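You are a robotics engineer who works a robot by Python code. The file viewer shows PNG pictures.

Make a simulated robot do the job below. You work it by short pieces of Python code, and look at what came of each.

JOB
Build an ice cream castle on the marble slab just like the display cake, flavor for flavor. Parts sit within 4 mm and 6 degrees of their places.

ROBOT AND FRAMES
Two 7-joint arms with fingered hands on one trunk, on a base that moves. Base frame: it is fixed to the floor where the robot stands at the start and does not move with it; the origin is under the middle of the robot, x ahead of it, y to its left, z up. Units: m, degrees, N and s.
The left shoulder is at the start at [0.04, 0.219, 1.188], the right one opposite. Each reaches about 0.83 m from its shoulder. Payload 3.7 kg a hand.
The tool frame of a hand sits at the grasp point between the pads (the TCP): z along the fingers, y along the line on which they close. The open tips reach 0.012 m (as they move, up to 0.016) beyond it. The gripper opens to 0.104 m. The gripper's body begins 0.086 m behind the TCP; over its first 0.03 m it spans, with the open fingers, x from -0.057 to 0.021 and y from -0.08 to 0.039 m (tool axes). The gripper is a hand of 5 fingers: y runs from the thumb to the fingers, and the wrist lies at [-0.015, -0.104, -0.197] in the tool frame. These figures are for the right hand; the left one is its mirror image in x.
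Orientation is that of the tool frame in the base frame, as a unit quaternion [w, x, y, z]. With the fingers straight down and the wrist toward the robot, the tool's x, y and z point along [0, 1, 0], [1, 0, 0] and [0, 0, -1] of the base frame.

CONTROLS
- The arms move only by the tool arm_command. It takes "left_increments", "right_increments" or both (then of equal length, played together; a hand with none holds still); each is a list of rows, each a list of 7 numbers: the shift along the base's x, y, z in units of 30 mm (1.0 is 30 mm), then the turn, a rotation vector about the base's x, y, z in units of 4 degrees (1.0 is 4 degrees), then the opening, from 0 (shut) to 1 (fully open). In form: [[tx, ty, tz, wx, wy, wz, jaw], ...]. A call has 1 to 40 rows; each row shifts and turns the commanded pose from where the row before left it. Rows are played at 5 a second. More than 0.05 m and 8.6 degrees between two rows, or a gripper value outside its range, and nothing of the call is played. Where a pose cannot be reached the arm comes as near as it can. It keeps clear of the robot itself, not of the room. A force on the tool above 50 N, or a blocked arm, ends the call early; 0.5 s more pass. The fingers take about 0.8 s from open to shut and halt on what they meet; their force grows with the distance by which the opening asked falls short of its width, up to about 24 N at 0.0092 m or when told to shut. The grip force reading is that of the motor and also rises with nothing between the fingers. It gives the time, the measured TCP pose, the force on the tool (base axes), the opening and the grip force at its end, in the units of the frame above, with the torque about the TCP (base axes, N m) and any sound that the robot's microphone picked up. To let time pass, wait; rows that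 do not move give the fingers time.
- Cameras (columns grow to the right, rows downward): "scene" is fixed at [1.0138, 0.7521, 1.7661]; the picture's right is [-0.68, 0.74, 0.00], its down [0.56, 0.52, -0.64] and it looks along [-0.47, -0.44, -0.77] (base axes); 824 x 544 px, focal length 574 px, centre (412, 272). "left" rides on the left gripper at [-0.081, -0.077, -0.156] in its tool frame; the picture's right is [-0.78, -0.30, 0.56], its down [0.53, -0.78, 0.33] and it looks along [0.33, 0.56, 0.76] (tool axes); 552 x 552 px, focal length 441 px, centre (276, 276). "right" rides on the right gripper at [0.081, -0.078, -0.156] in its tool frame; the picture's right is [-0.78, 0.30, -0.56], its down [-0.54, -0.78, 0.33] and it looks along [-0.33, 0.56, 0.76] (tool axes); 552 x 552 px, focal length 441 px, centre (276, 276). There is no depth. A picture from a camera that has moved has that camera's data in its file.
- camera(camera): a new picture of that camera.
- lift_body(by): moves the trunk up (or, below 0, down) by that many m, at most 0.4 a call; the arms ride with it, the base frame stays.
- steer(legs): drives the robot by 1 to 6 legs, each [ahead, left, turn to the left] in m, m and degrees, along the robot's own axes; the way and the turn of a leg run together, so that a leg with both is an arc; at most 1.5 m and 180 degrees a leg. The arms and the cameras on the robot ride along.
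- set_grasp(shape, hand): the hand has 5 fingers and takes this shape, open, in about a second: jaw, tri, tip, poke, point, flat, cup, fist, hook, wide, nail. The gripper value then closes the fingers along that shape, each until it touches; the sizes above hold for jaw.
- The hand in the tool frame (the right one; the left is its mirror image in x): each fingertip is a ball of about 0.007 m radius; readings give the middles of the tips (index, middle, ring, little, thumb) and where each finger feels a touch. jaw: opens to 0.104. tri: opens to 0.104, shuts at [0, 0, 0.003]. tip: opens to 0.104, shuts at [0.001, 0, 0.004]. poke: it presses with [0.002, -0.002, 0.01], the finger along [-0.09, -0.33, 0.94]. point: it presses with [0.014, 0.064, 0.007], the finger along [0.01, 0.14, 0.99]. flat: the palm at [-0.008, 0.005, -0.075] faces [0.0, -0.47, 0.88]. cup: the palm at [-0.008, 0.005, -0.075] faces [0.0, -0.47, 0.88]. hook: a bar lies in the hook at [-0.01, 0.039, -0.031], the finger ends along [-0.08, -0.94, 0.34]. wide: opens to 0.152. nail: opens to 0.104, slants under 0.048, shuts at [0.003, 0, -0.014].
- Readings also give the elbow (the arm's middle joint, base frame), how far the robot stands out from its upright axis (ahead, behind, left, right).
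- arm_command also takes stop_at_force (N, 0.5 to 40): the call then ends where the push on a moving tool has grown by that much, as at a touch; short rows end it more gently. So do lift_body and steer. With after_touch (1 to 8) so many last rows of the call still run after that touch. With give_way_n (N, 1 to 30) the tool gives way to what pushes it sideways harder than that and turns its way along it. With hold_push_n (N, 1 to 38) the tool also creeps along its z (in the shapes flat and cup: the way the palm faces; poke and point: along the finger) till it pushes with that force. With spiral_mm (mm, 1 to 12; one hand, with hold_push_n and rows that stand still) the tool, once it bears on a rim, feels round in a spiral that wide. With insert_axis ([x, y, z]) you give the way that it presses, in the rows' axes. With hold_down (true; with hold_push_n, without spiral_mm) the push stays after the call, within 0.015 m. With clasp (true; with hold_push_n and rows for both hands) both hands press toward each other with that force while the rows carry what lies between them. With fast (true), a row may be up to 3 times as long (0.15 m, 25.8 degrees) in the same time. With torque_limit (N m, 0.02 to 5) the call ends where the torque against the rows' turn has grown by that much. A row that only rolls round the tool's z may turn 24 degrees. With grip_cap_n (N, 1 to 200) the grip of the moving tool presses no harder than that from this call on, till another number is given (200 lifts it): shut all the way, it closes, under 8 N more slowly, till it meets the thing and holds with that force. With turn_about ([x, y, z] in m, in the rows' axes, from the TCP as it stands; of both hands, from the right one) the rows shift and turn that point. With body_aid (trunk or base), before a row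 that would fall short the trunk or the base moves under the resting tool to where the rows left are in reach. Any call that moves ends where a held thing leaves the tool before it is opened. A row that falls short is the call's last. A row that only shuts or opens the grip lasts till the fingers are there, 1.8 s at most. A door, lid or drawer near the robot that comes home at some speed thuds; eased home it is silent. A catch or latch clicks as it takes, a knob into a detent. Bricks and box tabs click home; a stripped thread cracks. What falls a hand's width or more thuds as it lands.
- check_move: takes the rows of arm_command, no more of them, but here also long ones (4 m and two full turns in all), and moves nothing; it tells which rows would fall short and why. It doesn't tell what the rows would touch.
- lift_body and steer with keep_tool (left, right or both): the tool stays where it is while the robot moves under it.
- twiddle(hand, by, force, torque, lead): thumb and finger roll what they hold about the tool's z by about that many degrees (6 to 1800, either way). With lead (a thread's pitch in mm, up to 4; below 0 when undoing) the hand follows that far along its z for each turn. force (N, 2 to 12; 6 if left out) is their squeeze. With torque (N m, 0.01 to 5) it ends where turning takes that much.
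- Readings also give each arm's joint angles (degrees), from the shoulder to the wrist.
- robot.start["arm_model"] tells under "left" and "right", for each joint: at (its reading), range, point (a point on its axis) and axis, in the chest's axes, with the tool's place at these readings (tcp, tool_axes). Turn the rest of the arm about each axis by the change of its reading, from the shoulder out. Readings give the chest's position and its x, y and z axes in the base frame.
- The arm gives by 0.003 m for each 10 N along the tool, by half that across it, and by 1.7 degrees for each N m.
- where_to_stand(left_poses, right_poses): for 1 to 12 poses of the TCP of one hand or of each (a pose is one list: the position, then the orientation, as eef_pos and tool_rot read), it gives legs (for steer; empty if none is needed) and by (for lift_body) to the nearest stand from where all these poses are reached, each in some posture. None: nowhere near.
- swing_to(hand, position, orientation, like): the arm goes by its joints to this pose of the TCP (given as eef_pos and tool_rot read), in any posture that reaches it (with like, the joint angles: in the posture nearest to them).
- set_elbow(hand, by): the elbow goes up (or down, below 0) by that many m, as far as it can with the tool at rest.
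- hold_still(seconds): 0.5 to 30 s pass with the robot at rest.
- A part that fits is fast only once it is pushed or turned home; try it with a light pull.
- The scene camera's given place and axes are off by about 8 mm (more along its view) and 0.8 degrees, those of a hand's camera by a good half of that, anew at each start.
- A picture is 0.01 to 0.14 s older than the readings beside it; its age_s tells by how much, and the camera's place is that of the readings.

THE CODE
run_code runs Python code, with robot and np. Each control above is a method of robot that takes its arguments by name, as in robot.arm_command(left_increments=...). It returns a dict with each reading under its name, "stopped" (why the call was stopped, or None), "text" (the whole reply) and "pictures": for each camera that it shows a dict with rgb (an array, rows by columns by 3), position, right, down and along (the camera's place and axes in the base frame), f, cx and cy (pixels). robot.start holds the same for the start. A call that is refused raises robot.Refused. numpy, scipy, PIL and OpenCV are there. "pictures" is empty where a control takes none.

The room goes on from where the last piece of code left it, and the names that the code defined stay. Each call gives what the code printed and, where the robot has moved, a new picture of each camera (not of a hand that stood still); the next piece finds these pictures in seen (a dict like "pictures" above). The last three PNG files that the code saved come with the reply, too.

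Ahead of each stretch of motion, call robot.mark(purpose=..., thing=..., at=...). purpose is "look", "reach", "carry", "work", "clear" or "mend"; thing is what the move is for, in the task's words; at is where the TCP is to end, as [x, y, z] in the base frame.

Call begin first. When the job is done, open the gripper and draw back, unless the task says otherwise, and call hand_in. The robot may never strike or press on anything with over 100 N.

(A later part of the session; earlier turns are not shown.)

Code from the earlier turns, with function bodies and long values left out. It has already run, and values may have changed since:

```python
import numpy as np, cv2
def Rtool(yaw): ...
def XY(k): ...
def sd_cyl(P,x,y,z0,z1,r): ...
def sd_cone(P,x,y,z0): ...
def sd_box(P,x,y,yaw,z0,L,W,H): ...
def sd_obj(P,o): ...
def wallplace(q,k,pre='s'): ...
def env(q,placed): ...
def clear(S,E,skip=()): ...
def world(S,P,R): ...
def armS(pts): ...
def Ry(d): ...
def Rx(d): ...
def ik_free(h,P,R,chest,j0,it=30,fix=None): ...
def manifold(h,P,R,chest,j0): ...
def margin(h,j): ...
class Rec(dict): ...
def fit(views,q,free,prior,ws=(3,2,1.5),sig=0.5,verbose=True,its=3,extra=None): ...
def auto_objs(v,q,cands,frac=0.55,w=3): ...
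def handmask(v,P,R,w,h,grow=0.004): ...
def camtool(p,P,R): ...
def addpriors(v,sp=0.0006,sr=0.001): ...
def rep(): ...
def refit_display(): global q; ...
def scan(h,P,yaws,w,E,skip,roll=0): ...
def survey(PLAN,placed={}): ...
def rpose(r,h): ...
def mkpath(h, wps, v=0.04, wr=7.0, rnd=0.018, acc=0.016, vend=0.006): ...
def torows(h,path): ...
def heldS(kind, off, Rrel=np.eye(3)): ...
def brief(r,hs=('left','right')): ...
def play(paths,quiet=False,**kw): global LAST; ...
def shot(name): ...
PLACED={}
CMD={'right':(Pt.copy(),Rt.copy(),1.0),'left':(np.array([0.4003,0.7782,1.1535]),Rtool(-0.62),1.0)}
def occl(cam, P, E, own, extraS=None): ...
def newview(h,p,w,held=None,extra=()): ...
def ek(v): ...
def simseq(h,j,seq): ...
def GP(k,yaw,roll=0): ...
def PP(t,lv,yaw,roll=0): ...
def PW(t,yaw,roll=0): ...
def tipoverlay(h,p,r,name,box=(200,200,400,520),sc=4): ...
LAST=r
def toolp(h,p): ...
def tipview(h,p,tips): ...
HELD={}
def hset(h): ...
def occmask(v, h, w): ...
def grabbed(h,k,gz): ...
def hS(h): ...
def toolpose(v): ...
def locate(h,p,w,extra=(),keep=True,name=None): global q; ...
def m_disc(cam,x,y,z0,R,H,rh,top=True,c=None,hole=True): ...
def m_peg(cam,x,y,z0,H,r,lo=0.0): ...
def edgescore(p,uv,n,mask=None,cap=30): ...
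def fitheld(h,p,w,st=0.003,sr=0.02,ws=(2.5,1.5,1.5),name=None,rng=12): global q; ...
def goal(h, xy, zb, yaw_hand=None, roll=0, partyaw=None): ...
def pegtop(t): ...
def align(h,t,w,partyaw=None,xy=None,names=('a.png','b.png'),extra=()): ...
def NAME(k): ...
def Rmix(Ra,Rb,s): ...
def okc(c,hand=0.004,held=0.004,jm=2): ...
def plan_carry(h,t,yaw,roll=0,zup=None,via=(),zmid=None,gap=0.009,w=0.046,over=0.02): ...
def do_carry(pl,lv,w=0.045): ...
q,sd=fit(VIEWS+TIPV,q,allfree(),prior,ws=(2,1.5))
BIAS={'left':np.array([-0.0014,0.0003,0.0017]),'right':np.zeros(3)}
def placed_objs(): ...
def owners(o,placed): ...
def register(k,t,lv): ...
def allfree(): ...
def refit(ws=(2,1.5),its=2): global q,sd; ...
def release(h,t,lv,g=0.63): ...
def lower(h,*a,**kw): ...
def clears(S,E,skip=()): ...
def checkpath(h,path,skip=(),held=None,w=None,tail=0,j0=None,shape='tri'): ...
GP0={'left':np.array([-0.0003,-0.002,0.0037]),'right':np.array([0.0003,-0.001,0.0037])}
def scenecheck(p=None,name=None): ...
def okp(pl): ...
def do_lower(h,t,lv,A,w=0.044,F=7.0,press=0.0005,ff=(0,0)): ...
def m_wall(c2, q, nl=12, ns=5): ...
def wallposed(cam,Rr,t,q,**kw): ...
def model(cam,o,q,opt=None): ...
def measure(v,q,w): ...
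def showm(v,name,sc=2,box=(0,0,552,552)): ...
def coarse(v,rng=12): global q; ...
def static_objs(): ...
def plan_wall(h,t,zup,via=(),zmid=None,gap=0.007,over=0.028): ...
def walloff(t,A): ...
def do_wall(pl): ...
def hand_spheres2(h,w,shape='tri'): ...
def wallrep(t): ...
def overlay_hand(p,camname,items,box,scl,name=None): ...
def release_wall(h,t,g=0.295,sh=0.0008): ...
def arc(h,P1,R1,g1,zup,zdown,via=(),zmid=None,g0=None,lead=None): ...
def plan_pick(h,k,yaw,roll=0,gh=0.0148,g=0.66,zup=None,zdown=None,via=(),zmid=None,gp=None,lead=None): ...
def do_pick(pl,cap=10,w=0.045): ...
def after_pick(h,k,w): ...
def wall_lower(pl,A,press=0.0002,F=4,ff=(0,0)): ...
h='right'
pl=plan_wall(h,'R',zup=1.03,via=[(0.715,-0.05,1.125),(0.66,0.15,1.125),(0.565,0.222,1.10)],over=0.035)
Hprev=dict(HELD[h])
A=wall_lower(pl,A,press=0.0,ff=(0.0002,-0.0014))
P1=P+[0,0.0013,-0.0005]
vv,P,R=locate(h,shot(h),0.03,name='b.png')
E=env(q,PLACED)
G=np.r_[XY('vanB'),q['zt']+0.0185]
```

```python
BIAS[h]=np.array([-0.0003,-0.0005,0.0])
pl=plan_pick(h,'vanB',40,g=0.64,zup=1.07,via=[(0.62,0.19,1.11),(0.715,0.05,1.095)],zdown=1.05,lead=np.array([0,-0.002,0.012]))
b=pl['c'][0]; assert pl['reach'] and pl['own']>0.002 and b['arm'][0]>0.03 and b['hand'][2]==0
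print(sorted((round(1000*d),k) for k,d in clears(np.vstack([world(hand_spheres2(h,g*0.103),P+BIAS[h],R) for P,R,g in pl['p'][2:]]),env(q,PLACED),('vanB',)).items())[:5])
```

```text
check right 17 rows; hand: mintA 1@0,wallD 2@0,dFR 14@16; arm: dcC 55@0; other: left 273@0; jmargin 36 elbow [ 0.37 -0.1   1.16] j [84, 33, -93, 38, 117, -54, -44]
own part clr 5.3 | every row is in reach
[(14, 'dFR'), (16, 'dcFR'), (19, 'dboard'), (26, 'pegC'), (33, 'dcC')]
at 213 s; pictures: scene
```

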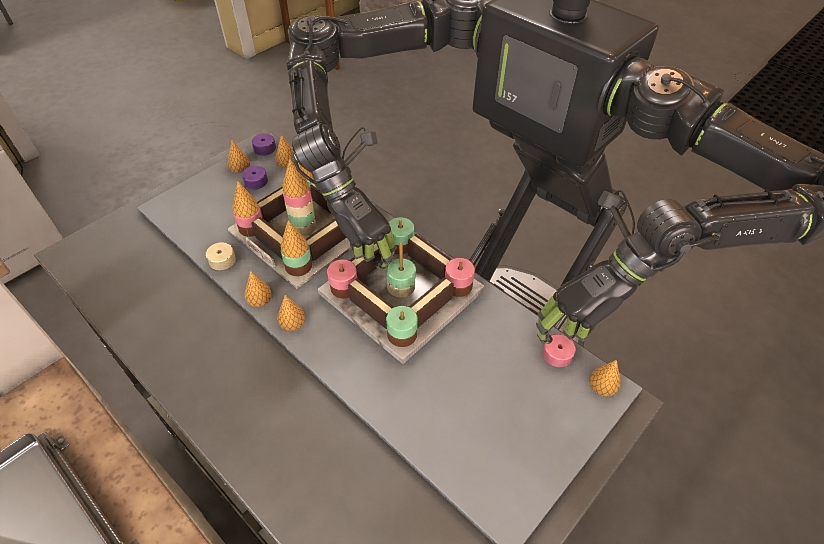

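```python
v=do_pick(pl)
pl=plan_carry(h,'C',30,zup=1.06,via=[(0.70,0.08,1.11),(0.60,0.23,1.11)],over=0.02)
print(robot.check_move(right_increments=torows(h,pl['p']))['text'].split('\n')[0])
assert okc(pl['c'],hand=0.01,held=0.008)
A=do_carry(pl,2)
Pe,Re,_=CMD[h]
print('at the bottom',sorted((round(1000*d),k) for k,d in clears(world(hand_spheres2(h,0.068),Pe+BIAS[h]-[0,0,0.0775],Re),env(q,PLACED)).items())[:4])
A=do_lower(h,'C',2,A,press=0.0)
```

```text
right t 218.2 pos [ 0.7343 -0.0144  0.9289] err mm [ 2.3 -0.5 -0.6] rot err [-0.3 -0.  -0.1] F [-0.4, -0.8, 0.2] open 0.0436 grip 10.1 elb [ 0.37 -0.1   1.17] j [86, 31, -95, 37, 119, -54, -45]
  | right_touch: [[0.0081, 0.0238, 0.004], [-0.0066, 0.0233, 0.0036], -, -, [0.002, -0.0263, 0.0024]]
  | right joints allow a turn about the tool's z of: [110.0, -10.0]
view rv57 n 95 med 0.28 tool-cmd mm [ 1.67 -0.59 -0.38] rot [-0.17 -0.04 -0.17] tool-read [-0.6 -0.1  0.2] sd [0.11 0.14 0.18 1.   1.   0.49]
held disc t mm [ 3.58 -0.09 18.2 ] moved [1.01 2.53 0.09] tilt(world xy) deg [-0.08 -0.16] n 77 med 0.14 sd [ 0.12  0.19  0.25  5.05  3.69 20.  ]
bottom world [ 0.7314 -0.0119  0.9109] was [ 0.7301 -0.0143] 0.911
check right 16 rows; hand: dFR 18@0,dcFR 19@0,dboard 28@0; arm: dcFR 70@0; held: pegC 11@15,dboard 31@0; other: left 196@15; jmargin 35 elbow [ 0.36 -0.03  1.34] j [120, 19, -112, 100, 87, -51, 56]
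every row is in reach
right t 221.9 pos [0.5489 0.2984 1.0784] err mm [-2.   1.1  2. ] rot err [-0.3  0.1  0.3] F [-0.7, 0.0, -0.4] open 0.0421 grip 10.2 elb [ 0.36 -0.04  1.33] j [119, 20, -110, 100, 86, -52, 55]
  | right_touch: [[0.0087, 0.0246, 0.0036], [-0.0078, 0.0219, 0.0037], -, -, [0.0023, -0.0257, 0.0032]]
  | right joints allow a turn about the tool's z of: [130.0, -120.0]
held disc t mm [ 3.84 -0.09 18.19] moved [ 0.26  0.   -0.01] tilt(world xy) deg [-0.3  -0.33] n 82 med 0.16 sd [ 0.11  0.16  0.22  4.66  3.62 20.  ]
view rv58 n 403 med 0.21 tool-cmd mm [-1.72  0.93  1.26] rot [-0.02  0.2   0.28] tool-read [ 0.2 -0.2 -0.8] sd [0.2  0.21 0.14 0.69 0.76 0.37]
bottom [0.547  0.3015 1.0594] off mm [-2.62  1.69] tilt [-0.1 -0.3] yaw -9.72
at the bottom [(13, 'mintA'), (17, 'pegC'), (24, 'wallB'), (29, 'wallA')]
right t 225.9 pos [0.5527 0.2955 0.9978] err mm [-0.8 -0.2  0.1] rot err [-0.2 -0.2  0.5] F [0.5, 1.8, 0.7] open 0.0436 grip 10.1 elb [ 0.38 -0.03  1.3 ] j [112, 18, -115, 102, 73, -47, 64]
  | right_touch: [[0.0068, 0.0237, 0.0037], [-0.0068, 0.0224, 0.0029], -, -, [0.0012, -0.0261, 0.0035]]
  | right joints allow a turn about the tool's z of: [140.0, -130.0]
held disc t mm [ 4.14 -1.   16.86] moved [ 0.3  -0.91 -1.33] tilt(world xy) deg [ 0.23 -0.26] n 76 med 0.13 sd [ 0.11  0.17  0.23  4.82  3.62 20.  ]
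view rv59 n 335 med 0.22 tool-cmd mm [-0.93  0.45  0.56] rot [-0.18 -0.19  0.3 ] tool-read [-0.1  0.7  0.4] sd [0.12 0.17 0.13 0.73 0.68 0.38]
bottom [0.5496 0.2991 0.9814] off mm [-0.01 -0.72] tilt [ 0.03 -0.08] yaw -9.7
gap under part mm 0.62
at 226 s; pictures: scene, right, a.png, b.png
```

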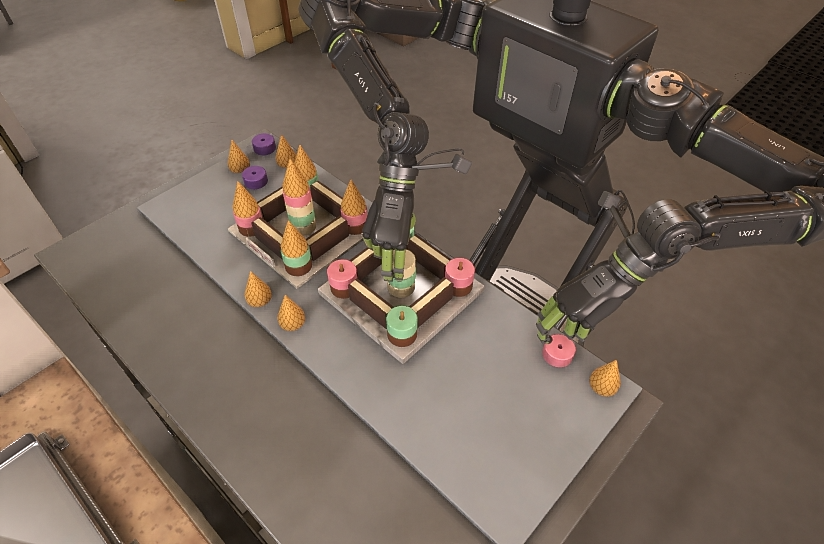

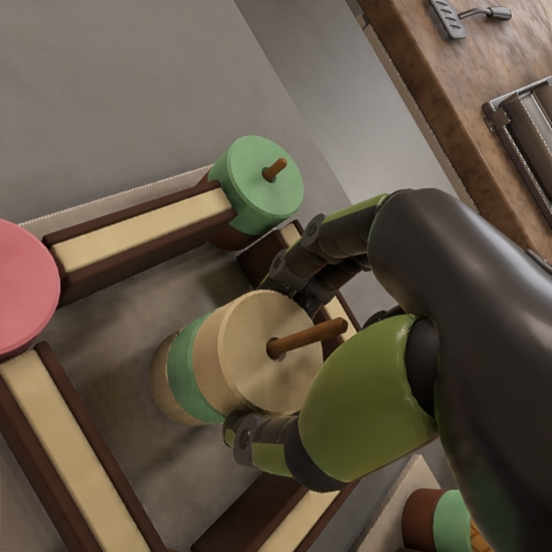

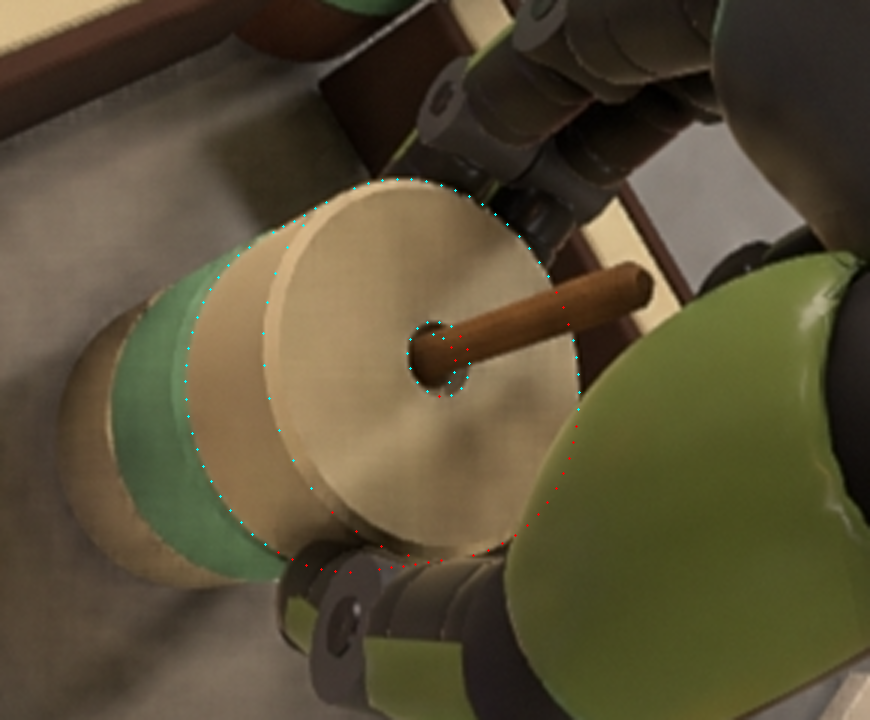

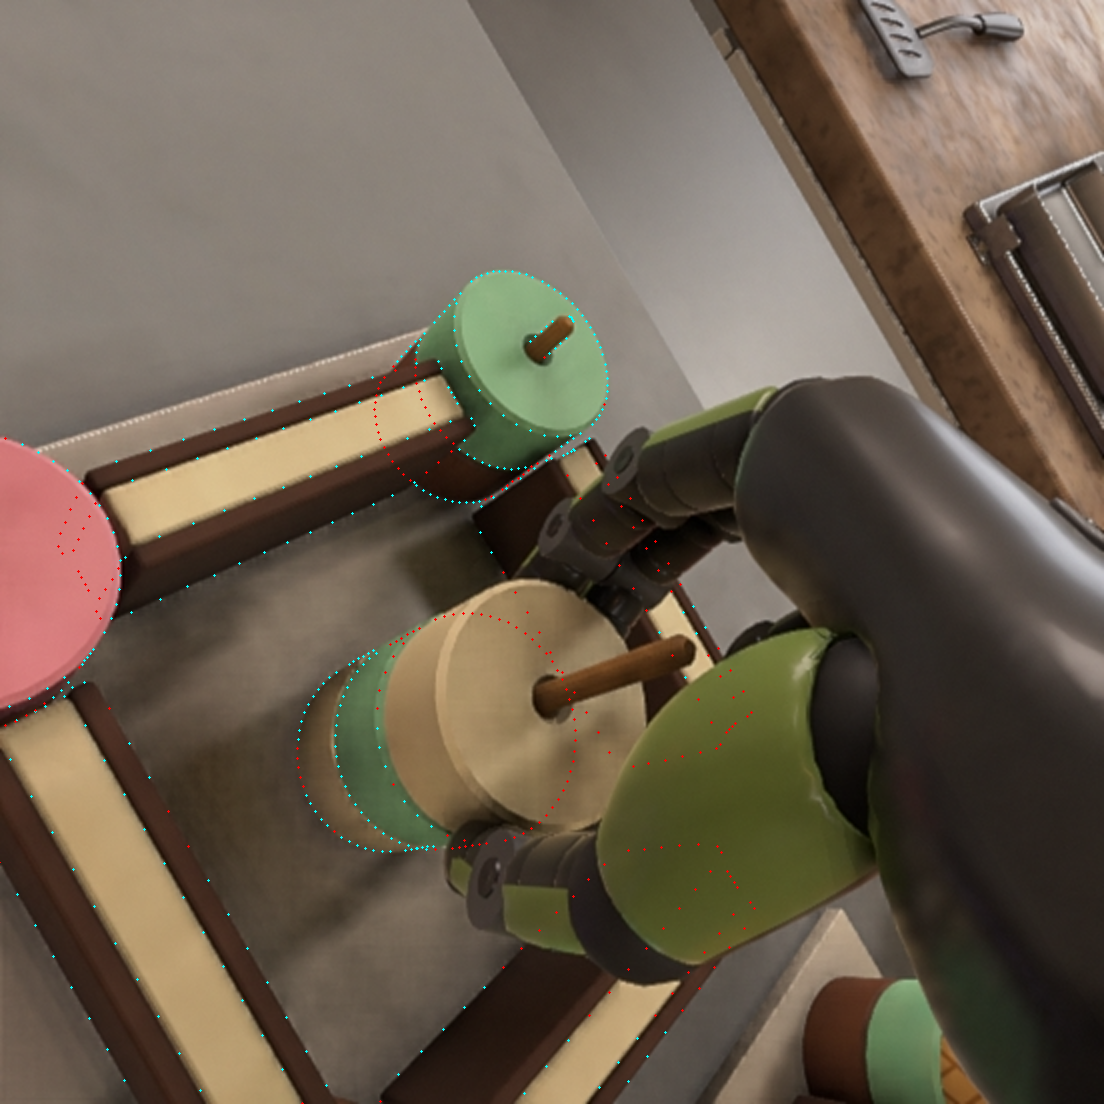

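```python
import inspect
release('right','C',2,0.64)
print(PLACED, HELD)
print({h:(np.round(CMD[h][0],4),CMD[h][2]) for h in CMD})
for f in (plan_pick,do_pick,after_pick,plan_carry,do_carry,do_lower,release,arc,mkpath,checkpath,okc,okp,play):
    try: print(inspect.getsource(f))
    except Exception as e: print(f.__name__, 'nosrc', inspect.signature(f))
```

```text
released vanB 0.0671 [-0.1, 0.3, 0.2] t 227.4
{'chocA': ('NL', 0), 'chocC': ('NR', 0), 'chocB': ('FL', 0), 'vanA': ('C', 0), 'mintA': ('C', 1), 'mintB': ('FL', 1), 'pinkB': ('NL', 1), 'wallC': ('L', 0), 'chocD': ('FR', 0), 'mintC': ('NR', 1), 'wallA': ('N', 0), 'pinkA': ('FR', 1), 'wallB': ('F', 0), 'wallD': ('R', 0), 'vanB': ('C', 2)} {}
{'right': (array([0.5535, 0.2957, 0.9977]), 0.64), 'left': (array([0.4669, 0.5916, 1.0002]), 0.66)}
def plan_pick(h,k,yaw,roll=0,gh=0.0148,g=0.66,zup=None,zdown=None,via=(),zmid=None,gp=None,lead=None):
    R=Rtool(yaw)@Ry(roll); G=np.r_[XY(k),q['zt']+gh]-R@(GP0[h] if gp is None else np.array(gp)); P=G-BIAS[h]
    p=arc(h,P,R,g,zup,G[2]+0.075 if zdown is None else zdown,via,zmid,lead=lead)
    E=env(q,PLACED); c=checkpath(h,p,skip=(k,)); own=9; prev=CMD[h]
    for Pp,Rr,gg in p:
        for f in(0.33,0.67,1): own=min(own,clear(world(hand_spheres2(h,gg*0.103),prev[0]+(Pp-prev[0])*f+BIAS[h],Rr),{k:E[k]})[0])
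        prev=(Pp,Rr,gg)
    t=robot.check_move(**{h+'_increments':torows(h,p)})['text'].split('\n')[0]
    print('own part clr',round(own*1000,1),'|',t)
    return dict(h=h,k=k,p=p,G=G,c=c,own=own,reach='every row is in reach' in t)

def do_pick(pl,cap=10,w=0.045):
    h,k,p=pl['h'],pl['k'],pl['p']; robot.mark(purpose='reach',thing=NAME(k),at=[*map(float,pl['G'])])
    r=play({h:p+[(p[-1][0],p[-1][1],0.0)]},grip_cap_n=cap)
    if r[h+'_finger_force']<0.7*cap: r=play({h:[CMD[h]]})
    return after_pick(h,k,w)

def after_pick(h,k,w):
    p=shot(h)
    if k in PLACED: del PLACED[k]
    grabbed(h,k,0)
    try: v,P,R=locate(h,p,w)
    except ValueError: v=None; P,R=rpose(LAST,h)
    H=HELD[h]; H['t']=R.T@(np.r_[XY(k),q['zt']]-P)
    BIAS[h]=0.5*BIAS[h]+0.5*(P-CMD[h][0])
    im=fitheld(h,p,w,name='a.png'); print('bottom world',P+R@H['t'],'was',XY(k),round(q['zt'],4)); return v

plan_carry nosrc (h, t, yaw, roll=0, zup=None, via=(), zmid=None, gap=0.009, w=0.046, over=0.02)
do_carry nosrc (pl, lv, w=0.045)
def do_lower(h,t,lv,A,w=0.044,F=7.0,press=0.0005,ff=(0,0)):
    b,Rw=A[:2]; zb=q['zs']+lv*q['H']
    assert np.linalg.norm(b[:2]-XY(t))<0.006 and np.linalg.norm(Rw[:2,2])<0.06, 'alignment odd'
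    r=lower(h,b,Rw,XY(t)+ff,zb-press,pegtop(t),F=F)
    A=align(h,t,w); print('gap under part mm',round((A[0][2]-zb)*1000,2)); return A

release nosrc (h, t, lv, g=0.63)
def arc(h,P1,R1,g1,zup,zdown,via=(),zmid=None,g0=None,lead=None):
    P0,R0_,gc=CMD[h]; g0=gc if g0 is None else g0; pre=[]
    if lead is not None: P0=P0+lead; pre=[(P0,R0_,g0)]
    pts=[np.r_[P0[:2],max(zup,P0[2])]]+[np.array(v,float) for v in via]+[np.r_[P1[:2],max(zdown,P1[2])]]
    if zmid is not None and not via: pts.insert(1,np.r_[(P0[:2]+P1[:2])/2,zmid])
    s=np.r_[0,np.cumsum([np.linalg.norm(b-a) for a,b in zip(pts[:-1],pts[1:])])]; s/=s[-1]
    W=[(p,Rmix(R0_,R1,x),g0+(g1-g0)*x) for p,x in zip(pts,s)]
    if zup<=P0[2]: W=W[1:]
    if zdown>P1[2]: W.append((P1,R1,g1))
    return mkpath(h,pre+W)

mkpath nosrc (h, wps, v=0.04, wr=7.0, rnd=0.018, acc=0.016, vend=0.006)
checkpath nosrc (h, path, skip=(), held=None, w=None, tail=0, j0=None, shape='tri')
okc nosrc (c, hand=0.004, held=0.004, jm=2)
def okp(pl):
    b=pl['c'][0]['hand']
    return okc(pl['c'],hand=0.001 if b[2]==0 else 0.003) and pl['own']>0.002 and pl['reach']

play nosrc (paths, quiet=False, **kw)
at 227 s; pictures: scene, right
```

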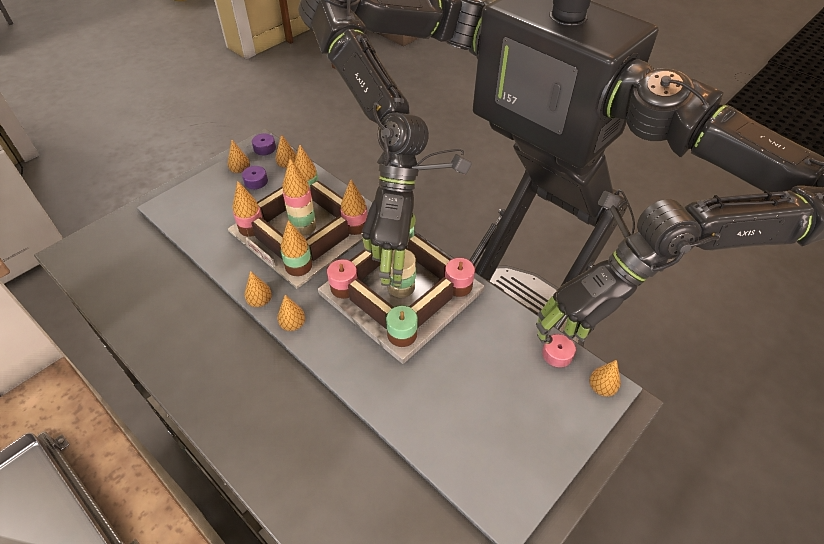

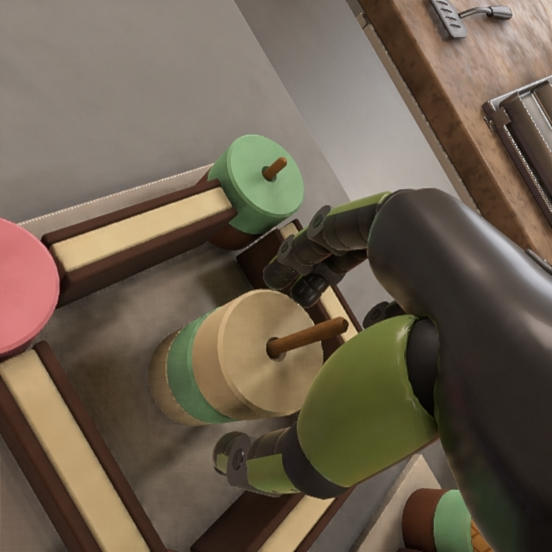

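```python
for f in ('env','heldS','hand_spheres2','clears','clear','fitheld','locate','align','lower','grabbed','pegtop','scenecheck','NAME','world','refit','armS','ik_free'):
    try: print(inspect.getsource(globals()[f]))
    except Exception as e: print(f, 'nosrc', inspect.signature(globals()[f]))
print({k:(round(v,4) if np.isscalar(v) else v) for k,v in q.items()})
print(GP0,BIAS)
```

```text
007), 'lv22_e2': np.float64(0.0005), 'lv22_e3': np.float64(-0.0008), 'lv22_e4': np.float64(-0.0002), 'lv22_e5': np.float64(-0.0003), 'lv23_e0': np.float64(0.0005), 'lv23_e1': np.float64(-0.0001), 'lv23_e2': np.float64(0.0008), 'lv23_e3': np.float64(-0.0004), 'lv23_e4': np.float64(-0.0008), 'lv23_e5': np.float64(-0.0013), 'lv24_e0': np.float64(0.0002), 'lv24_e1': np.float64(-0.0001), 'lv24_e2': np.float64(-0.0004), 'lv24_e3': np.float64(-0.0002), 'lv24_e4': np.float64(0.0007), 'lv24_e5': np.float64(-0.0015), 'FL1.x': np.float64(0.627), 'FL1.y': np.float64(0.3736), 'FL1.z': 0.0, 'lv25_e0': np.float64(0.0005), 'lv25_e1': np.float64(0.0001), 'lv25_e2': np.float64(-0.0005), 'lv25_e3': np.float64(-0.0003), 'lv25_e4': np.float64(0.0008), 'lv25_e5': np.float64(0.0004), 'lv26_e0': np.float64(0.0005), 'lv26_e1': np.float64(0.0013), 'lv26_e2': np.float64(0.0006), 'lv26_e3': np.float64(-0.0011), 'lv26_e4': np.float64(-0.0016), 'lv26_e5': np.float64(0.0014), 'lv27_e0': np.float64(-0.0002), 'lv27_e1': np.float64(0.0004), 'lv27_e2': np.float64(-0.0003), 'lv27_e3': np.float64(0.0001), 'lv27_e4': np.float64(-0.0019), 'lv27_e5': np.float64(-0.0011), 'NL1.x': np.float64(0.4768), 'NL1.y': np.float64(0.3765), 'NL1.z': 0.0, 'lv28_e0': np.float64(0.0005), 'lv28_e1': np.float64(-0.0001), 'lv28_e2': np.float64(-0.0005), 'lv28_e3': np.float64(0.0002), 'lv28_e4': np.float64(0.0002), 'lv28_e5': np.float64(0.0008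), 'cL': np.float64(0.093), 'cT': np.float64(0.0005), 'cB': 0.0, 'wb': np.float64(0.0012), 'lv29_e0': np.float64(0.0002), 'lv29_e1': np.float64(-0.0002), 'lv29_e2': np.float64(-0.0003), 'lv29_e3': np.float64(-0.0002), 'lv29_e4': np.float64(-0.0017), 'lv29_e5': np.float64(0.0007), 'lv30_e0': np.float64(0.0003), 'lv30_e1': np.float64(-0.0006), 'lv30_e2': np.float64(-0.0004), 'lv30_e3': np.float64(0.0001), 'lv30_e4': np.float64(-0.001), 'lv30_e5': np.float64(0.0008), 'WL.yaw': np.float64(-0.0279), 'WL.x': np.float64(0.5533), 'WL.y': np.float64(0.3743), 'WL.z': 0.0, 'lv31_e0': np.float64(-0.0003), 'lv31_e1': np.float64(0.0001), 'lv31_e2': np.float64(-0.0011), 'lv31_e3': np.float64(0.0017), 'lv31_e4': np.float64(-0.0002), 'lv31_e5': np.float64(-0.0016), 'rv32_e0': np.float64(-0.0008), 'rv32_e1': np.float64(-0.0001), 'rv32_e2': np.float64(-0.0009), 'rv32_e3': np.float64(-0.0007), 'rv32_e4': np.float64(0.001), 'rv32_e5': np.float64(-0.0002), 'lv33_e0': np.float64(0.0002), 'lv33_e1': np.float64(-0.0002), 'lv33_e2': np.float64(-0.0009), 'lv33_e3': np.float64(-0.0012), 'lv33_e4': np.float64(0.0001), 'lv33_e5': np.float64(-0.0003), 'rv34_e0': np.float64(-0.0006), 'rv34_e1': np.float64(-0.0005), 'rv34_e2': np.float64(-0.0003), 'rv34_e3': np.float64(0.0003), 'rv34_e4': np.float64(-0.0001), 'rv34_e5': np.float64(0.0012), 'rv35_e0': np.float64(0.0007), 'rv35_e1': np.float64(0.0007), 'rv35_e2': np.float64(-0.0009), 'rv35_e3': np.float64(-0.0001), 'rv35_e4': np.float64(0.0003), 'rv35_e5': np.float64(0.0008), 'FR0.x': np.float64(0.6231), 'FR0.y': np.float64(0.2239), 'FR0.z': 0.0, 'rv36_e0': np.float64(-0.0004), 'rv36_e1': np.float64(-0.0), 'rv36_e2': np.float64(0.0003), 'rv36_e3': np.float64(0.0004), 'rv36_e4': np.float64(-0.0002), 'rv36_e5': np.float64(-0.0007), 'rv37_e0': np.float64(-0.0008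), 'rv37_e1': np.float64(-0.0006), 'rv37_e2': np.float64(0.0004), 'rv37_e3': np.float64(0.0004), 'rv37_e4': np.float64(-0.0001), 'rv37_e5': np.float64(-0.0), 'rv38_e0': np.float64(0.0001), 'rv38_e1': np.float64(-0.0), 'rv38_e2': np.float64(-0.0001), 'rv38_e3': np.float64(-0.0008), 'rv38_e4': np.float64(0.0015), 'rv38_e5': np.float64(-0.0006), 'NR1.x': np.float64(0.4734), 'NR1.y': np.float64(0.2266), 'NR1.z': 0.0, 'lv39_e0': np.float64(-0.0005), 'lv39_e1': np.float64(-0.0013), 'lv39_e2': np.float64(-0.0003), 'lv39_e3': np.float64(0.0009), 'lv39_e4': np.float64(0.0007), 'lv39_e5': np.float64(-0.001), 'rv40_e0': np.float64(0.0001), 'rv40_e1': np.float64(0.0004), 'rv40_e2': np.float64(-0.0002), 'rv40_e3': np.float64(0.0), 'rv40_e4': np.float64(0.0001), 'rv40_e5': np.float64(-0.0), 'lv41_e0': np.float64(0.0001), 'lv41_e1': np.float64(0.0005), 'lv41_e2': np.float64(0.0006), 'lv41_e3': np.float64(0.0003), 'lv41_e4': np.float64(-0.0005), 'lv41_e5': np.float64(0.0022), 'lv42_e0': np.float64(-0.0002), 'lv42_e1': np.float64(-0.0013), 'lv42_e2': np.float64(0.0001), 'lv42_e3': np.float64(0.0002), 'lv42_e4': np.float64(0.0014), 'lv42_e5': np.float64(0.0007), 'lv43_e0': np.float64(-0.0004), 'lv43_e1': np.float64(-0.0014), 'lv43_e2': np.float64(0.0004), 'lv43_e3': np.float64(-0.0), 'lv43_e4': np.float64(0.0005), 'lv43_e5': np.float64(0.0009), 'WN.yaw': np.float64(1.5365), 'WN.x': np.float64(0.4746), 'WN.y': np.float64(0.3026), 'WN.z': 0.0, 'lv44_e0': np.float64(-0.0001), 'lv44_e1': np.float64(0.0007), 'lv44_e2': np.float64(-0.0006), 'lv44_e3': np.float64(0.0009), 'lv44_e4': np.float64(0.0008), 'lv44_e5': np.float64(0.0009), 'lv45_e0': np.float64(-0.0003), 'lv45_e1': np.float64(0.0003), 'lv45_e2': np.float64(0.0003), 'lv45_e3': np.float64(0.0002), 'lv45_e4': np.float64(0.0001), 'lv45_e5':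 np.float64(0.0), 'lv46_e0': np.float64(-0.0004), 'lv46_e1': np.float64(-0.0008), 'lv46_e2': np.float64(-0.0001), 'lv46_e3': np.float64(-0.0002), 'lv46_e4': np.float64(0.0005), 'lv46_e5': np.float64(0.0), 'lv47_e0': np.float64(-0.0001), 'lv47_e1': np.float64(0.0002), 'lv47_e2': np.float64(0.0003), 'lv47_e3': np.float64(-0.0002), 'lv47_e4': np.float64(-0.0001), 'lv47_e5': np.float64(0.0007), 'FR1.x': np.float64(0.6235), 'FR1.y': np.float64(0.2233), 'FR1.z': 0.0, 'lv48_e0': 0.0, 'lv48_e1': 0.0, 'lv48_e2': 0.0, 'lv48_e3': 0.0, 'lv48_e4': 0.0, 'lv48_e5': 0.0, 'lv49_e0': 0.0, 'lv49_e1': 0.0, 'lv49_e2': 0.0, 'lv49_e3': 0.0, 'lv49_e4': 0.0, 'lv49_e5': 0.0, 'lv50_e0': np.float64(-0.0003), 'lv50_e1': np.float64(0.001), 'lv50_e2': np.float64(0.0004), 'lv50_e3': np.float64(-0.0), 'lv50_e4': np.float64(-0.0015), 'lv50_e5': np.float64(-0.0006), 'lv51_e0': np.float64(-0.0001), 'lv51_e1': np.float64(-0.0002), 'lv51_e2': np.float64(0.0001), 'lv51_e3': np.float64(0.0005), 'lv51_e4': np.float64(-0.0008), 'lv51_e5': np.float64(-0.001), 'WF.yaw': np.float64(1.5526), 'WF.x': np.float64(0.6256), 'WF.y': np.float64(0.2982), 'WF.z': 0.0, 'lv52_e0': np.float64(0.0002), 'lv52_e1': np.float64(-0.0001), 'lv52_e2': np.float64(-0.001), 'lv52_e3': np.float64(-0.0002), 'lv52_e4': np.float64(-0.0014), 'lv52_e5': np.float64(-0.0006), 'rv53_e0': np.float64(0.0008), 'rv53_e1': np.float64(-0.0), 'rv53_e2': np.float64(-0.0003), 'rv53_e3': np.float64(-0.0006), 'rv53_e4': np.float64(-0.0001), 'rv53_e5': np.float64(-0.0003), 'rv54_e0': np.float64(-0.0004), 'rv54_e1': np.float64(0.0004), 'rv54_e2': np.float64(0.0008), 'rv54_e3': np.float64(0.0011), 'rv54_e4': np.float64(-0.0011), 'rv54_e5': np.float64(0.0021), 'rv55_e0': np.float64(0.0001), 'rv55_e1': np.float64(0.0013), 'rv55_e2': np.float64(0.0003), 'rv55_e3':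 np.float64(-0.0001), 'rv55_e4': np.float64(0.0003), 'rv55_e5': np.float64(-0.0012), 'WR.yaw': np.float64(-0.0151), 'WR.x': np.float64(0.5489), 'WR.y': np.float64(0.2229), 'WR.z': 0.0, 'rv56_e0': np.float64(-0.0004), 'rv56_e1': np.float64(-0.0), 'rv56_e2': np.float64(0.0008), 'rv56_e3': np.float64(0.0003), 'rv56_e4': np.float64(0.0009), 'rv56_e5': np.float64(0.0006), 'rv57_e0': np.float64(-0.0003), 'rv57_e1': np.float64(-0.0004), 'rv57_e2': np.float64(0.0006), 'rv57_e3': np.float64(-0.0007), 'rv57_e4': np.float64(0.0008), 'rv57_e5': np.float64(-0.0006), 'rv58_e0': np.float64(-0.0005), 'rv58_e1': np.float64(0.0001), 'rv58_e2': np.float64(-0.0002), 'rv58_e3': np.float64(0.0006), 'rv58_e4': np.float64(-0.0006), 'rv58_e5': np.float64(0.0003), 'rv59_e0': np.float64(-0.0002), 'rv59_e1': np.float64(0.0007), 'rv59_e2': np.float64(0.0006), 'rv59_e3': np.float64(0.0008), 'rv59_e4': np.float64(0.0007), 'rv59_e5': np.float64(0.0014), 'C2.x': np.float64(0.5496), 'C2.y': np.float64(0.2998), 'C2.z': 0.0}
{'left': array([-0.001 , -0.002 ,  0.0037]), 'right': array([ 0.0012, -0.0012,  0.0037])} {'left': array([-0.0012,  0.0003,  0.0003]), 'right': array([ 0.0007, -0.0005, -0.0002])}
at 227 s; pictures: none, as the robot has not moved
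```

```python
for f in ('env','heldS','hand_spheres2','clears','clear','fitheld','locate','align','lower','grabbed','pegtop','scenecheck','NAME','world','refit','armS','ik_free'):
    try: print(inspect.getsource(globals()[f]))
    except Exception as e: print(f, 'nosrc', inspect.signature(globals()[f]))
import re
print({k:round(float(v),4) for k,v in q.items() if not re.match(r'^[lr]v\d',k) and np.isscalar(v)})
```

```text
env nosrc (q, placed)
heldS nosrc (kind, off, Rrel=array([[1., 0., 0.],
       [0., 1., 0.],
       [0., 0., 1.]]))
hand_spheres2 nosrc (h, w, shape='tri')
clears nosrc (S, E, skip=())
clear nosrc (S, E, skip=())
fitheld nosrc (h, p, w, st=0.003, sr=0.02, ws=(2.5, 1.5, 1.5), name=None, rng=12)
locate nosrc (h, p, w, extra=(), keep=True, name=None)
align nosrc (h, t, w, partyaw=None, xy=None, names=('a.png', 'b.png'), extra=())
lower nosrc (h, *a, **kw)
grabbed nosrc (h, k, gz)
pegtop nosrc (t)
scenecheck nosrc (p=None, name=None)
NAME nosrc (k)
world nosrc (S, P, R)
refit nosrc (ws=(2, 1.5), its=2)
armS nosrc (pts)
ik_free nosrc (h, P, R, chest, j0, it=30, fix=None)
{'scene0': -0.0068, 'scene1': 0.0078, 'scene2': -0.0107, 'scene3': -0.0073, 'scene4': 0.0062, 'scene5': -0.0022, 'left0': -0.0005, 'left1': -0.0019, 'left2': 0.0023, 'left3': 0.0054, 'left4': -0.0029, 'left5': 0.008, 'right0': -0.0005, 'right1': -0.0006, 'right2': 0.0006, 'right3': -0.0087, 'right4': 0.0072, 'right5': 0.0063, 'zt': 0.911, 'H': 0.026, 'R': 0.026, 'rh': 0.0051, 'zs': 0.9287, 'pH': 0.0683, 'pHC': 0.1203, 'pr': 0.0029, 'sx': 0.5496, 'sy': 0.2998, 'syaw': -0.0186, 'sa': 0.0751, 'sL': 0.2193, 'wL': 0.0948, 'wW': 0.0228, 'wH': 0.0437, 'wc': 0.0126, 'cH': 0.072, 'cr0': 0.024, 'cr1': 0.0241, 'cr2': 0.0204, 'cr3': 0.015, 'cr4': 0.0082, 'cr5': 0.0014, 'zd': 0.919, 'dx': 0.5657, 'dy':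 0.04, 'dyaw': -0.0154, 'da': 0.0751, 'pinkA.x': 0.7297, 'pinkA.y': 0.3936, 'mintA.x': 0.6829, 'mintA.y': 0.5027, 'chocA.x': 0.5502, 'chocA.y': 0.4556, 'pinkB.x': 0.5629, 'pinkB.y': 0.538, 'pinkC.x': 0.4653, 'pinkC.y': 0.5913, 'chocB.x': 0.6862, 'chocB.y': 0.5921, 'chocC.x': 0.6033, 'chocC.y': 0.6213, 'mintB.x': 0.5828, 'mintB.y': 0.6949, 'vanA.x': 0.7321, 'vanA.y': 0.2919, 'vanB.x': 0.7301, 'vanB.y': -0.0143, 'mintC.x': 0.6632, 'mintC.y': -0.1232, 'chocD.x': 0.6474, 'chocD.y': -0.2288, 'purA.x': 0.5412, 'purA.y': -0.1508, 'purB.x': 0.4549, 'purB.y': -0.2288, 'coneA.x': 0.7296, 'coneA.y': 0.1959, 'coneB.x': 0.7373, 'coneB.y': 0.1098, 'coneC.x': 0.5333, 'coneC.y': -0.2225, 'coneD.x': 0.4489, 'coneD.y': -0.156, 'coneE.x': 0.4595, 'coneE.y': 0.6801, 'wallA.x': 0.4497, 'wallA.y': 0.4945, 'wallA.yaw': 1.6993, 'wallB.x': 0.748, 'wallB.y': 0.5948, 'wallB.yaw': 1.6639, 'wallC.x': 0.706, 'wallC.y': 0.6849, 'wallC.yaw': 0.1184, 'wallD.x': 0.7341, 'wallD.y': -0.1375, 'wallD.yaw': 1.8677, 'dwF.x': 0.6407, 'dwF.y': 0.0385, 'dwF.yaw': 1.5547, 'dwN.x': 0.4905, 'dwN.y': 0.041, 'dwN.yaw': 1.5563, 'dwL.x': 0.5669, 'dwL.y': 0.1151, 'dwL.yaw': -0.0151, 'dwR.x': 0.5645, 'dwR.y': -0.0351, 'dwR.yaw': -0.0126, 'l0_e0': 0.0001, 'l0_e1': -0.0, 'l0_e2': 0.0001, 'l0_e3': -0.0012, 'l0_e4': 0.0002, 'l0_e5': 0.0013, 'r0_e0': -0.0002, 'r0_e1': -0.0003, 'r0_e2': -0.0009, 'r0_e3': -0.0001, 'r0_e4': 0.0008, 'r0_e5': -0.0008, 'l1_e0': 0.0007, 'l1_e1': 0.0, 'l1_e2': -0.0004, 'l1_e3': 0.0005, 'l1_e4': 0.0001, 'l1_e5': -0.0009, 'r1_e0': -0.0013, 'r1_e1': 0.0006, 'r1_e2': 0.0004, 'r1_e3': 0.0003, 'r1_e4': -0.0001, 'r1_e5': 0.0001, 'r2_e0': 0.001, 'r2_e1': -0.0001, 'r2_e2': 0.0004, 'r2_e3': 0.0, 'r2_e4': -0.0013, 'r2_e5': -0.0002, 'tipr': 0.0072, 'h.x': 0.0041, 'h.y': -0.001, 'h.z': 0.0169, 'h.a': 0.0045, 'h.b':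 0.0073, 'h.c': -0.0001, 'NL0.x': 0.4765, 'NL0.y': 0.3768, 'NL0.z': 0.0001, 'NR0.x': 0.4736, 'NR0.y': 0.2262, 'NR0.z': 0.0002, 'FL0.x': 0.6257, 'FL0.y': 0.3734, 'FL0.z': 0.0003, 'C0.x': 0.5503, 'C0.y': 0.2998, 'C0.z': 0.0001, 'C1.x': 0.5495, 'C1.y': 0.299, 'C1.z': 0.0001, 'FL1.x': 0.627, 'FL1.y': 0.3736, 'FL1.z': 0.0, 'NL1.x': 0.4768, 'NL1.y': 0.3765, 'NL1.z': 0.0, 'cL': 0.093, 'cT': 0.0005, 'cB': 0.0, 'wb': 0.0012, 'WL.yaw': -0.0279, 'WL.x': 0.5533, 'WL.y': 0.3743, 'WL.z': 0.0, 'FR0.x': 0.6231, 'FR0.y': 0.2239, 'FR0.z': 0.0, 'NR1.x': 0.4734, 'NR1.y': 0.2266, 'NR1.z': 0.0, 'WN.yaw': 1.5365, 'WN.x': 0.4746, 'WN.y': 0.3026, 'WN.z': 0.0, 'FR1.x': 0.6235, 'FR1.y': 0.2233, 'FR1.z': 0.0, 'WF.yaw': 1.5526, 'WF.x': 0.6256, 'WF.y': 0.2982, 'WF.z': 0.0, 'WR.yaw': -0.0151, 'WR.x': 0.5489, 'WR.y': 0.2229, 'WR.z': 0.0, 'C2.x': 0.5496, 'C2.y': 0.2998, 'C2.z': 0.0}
at 227 s; pictures: none, as the robot has not moved
```

```python
E=env(q,PLACED)
print(E.keys())
def surv(h,xy,z,g,skip,yaws,P_=None):
    E=env(q,PLACED if P_ is None else P_)
    out=[]
    for yaw in yaws:
        R=Rtool(yaw); P=np.r_[xy,z]-R@GP0[h]
        c=clear(world(hand_spheres2(h,g*0.103),P,R),E,skip=skip)
        own=clear(world(hand_spheres2(h,g*0.103),P,R),{k:E[k] for k in skip if k in E})
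        out.append((yaw,round(c[0]*1000,1),c[1],round(own[0]*1000,1)))
    return out
for k,h in(('coneC','right'),('coneD','right'),('coneB','right'),('coneA','left'),('coneE','left')):
    print(k,surv(h,XY(k),q['zt']+0.0095,0.62,(k,),range(-75,76,15)))
print(LAST.keys())
print(LAST['right_joints'] if 'right_joints' in LAST else [k for k in LAST if 'joint' in k])
```

```text
dict_keys(['pinkA', 'mintA', 'chocA', 'pinkB', 'pinkC', 'chocB', 'chocC', 'mintB', 'vanA', 'vanB', 'mintC', 'chocD', 'purA', 'purB', 'coneA', 'coneB', 'coneC', 'coneD', 'coneE', 'wallA', 'wallB', 'wallC', 'wallD', 'pegFL', 'dFL', 'dcFL', 'pegNL', 'dNL', 'dcNL', 'pegNR', 'dNR', 'dcNR', 'pegFR', 'dFR', 'dcFR', 'pegC', 'dC', 'dcC', 'dwF', 'dwN', 'dwL', 'dwR', 'sign', 'slab', 'dboard'])
coneC [(-75, np.float64(-1.5), 'purA', np.float64(6.7)), (-60, np.float64(9.0), 'purA', np.float64(6.7)), (-45, np.float64(20.9), 'purA', np.float64(6.7)), (-30, np.float64(12.6), 'purB', np.float64(6.7)), (-15, np.float64(2.8), 'purB', np.float64(6.7)), (0, np.float64(-2.4), 'purB', np.float64(6.7)), (15, np.float64(-1.0), 'purB', np.float64(6.7)), (30, np.float64(6.5), 'purB', np.float64(6.7)), (45, np.float64(2.3), 'purA', np.float64(6.7)), (60, np.float64(-7.1), 'purA', np.float64(6.7)), (75, np.float64(-11.2), 'purA', np.float64(6.7))]
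coneD [(-75, np.float64(-11.2), 'purB', np.float64(6.7)), (-60, np.float64(-8.2), 'purB', np.float64(6.7)), (-45, np.float64(1.7), 'purB', np.float64(6.7)), (-30, np.float64(15.0), 'purB', np.float64(6.7)), (-15, np.float64(7.6), 'purA', np.float64(6.7)), (0, np.float64(6.7), 'purA', np.float64(6.7)), (15, np.float64(3.9), 'purA', np.float64(6.7)), (30, np.float64(8.1), 'purA', np.float64(6.7)), (45, np.float64(18.3), 'purA', np.float64(6.7)), (60, np.float64(8.1), 'purB', np.float64(6.7)), (75, np.float64(-1.9), 'purB', np.float64(6.7))]
coneB [(-75, np.float64(13.9), 'coneA', np.float64(6.7)), (-60, np.float64(20.5), 'coneA', np.float64(6.7)), (-45, np.float64(17.1), 'dcFL', np.float64(6.7)), (-30, np.float64(8.1), 'dcFL', np.float64(6.7)), (-15, np.float64(10.0), 'dcFL', np.float64(6.7)), (0, np.float64(8.5), 'dFL', np.float64(6.7)), (15, np.float64(11.4), 'dFL', np.float64(6.7)), (30, np.float64(12.7), 'sign', np.float64(6.7)), (45, np.float64(18.7), 'sign', np.float64(6.7)), (60, np.float64(18.5), 'coneA', np.float64(6.7)), (75, np.float64(10.4), 'coneA', np.float64(6.7))]
coneA [(-75, np.float64(7.6), 'coneB', np.float64(5.9)), (-60, np.float64(11.8), 'coneB', np.float64(5.9)), (-45, np.float64(21.0), 'coneB', np.float64(5.9)), (-30, np.float64(24.5), 'slab', np.float64(5.9)), (-15, np.float64(20.5), 'slab', np.float64(5.9)), (0, np.float64(19.3), 'slab', np.float64(5.9)), (15, np.float64(21.1), 'slab', np.float64(5.9)), (30, np.float64(25.7), 'dboard', np.float64(5.9)), (45, np.float64(23.5), 'dboard', np.float64(5.9)), (60, np.float64(26.7), 'coneB', np.float64(5.9)), (75, np.float64(18.4), 'coneB', np.float64(5.9))]
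coneE [(-75, np.float64(2.1), 'pinkC', np.float64(5.9)), (-60, np.float64(7.1), 'pinkC', np.float64(5.9)), (-45, np.float64(17.4), 'pinkC', np.float64(5.9)), (-30, np.float64(30.2), 'pinkC', np.float64(5.9)), (-15, np.float64(43.4), 'pinkC', np.float64(5.9)), (0, np.float64(54.4), 'pinkC', np.float64(5.9)), (15, np.float64(55.5), 'pinkC', np.float64(5.9)), (30, np.float64(43.9), 'pinkC', np.float64(5.9)), (45, np.float64(32.3), 'pinkC', np.float64(5.9)), (60, np.float64(21.4), 'pinkC', np.float64(5.9)), (75, np.float64(12.6), 'pinkC', np.float64(5.9))]
dict_keys(['stopped', 'text', 'time_s', 'left_eef_pos', 'left_tool_rot', 'left_force', 'left_mean force', 'left_moment', 'left_opening', 'left_finger_force', 'left_shape', 'left_fingertips', 'left_joint angles', 'left_elbow', 'right_eef_pos', 'right_tool_rot', 'right_force', 'right_mean force', 'right_moment', 'right_opening', 'right_finger_force', 'right_shape', 'right_fingertips', 'right_joint angles', 'right_elbow', "right joints allow a turn about the tool's z of", 'trunk travel left (down, up)', 'robot x, y, heading', 'stands out', 'chest position', 'chest axes', 'pictures'])
['left_joint angles', 'right_joint angles', "right joints allow a turn about the tool's z of"]
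at 227 s; pictures: none, as the robot has not moved
```

```python
Rr=Rtool(-42); Pr=np.r_[XY('coneC'),1.012]-Rr@GP0['right']-BIAS['right']
pr=arc('right',Pr,Rr,0.62,1.085,1.09,via=[(0.50,0.16,1.14),(0.50,-0.06,1.14)])
c=checkpath('right',pr); print(len(pr))
print(robot.check_move(right_increments=torows('right',pr))['text'][:400])
pl=plan_pick('left','pinkC',-25,zup=0,zdown=0); print(okp(pl),len(pl['p']))
print(LAST['right_joint angles'])
```

```text
check right 21 rows; hand: vanB 5@0,mintA 14@0,pegC 20@0; arm: pegC 143@0; other: left 186@0; jmargin 12 elbow [ 0.17 -0.25  1.23] j [132, 77, -135, 102, 63, -70, 71]
21
every row is in reach
right fingertips at the last pose, as now bent (base frame): [[0.568, -0.245, 1.011], [0.557, -0.257, 1.011], [0.511, -0.237, 1.073], [0.503, -0.246, 1.079], [0.502, -0.196, 1.012]]
check left 5 rows; hand: coneE 41@4,slab 143@4,pinkB 151@4; arm: coneE 124@4; other: right 185@0; jmargin 21 elbow [0.14 0.81 1.17] j [66, 85, -78, 122, 72, -45, 17]
own part clr 5.5 | every row is in reach
True 5
[112.1, 18.2, -115.4, 101.6, 72.7, -47.1, 63.7]
at 227 s; pictures: scene
```

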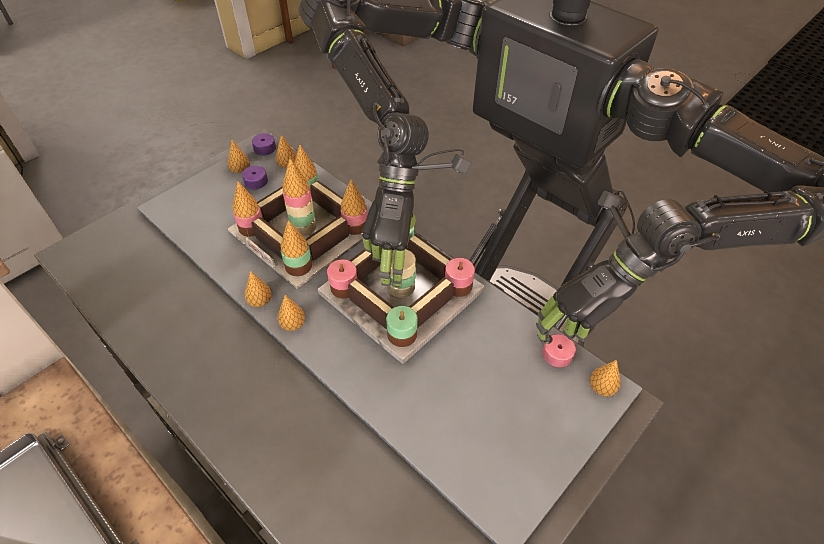

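```python
lp=pl['p']; lp=[CMD['left']]*(len(pr)-len(lp)-5)+lp; lp=lp+[(lp[-1][0],lp[-1][1],0.0)]*(len(pr)-len(lp))
robot.mark(purpose='reach',thing=NAME('pinkC'),at=[*map(float,pl['G'])])
r=play({'left':lp,'right':pr},grip_cap_n=10)
if r['left_finger_force']<7: r=play({'left':[CMD['left']]})
after_pick('left','pinkC',0.045)
```

```text
left t 232.8 pos [0.4689 0.5897 0.9275] err mm [ 0.1 -1.4 -1.7] rot err [0.2 0.1 0.1] F [-0.8, -0.8, 0.8] open 0.0424 grip 10.0 elb [0.14 0.81 1.18] j [65, 86, -76, 123, 72, -46, 18]
right t 232.8 pos [ 0.5328 -0.2245  1.0163] err mm [ 0.1 -0.9  0.4] rot err [-0.3  0.2  0.3] F [-0.2, 0.3, 0.5] open 0.0658 grip 0.1 elb [ 0.16 -0.25  1.23] j [125, 77, -126, 102, 62, -72, 69]
  | left_touch: [[-0.0087, 0.0231, 0.0038], [0.0072, 0.0228, 0.0045], -, -, [-0.0007, -0.0273, 0.0039]]
  | left joints allow a turn about the tool's z of: [190.0, -140.0]
  | right joints allow a turn about the tool's z of: [130.0, -140.0]
held disc t mm [-0.4  -0.72 17.02] moved [-0.3   3.15  0.47] tilt(world xy) deg [-0.1  -0.04] n 79 med 0.13 sd [ 0.11  0.18  0.24  4.72  3.85 20.  ]
bottom world [0.468  0.5897 0.9105] was [0.4653 0.5913] 0.911
at 233 s; pictures: scene, right, left, a.png
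```

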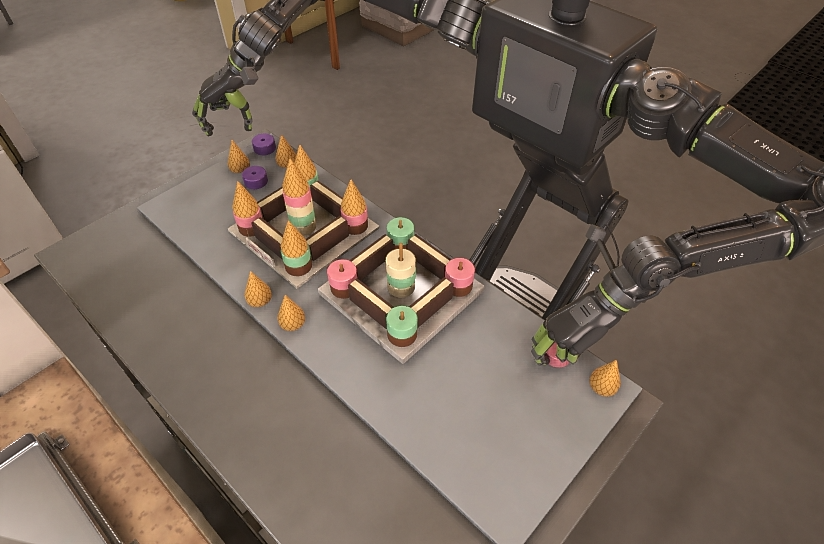

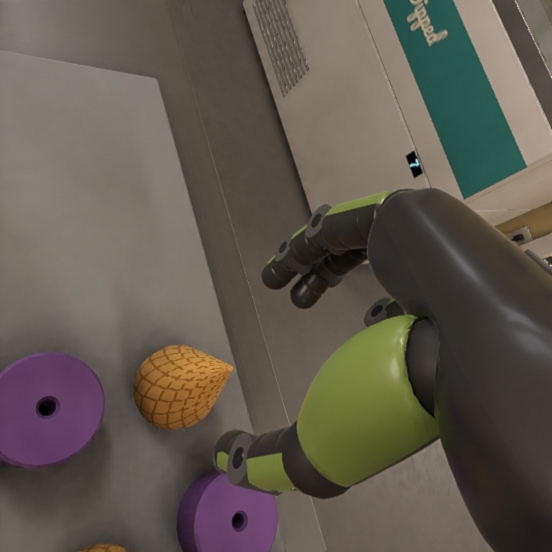

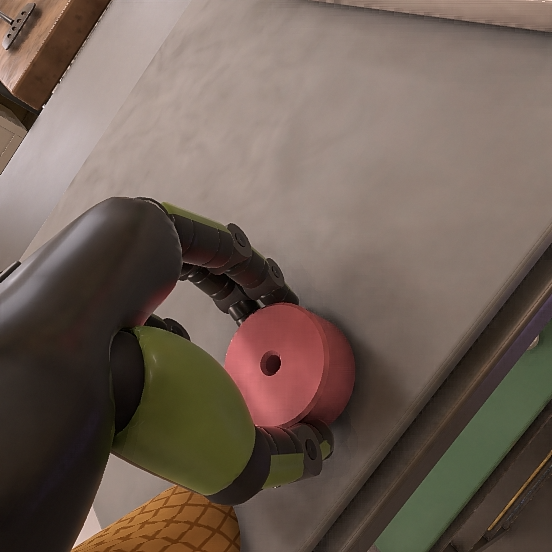

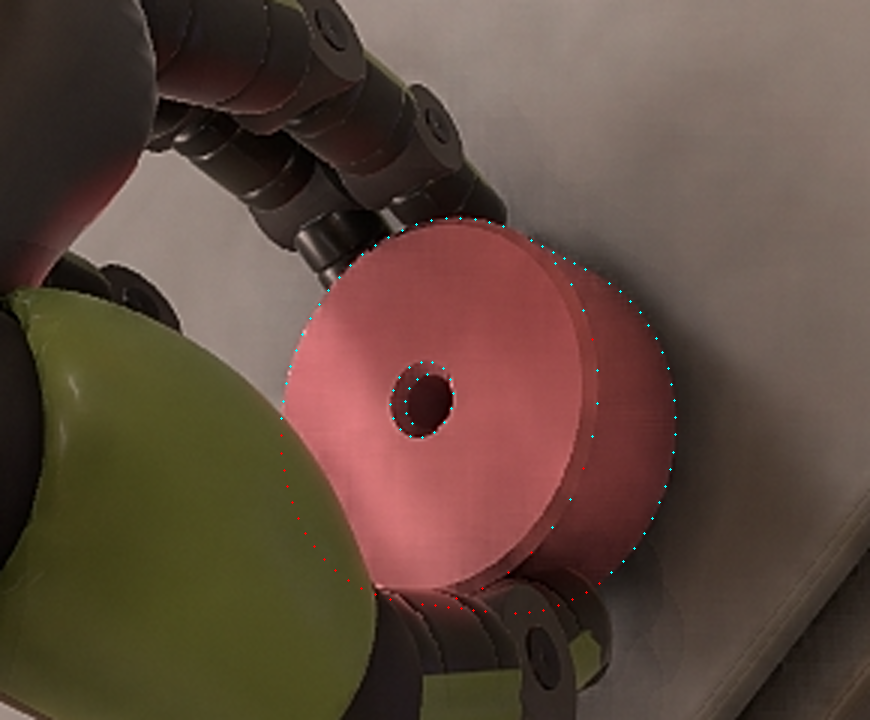

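```python
for yaw in(-25,-35):
    pl=plan_carry('left','C',yaw,w=0.046)
    print(yaw,{k:v for k,v in pl.items() if k not in('p','c')})
```

```text
Traceback (most recent call last):
  File "code79", line 2, in <module>
    pl=plan_carry('left','C',yaw,w=0.046)
  File "code61", line 6, in arc
    pts=[np.r_[P0[:2],max(zup,P0[2])]]+[np.array(v,float) for v in via]+[np.r_[P1[:2],max(zdown,P1[2])]]
                      ~~~^^^^^^^^^^^
TypeError: '>' not supported between instances of 'float' and 'NoneType'
at 233 s; pictures: none, as the robot has not moved
```

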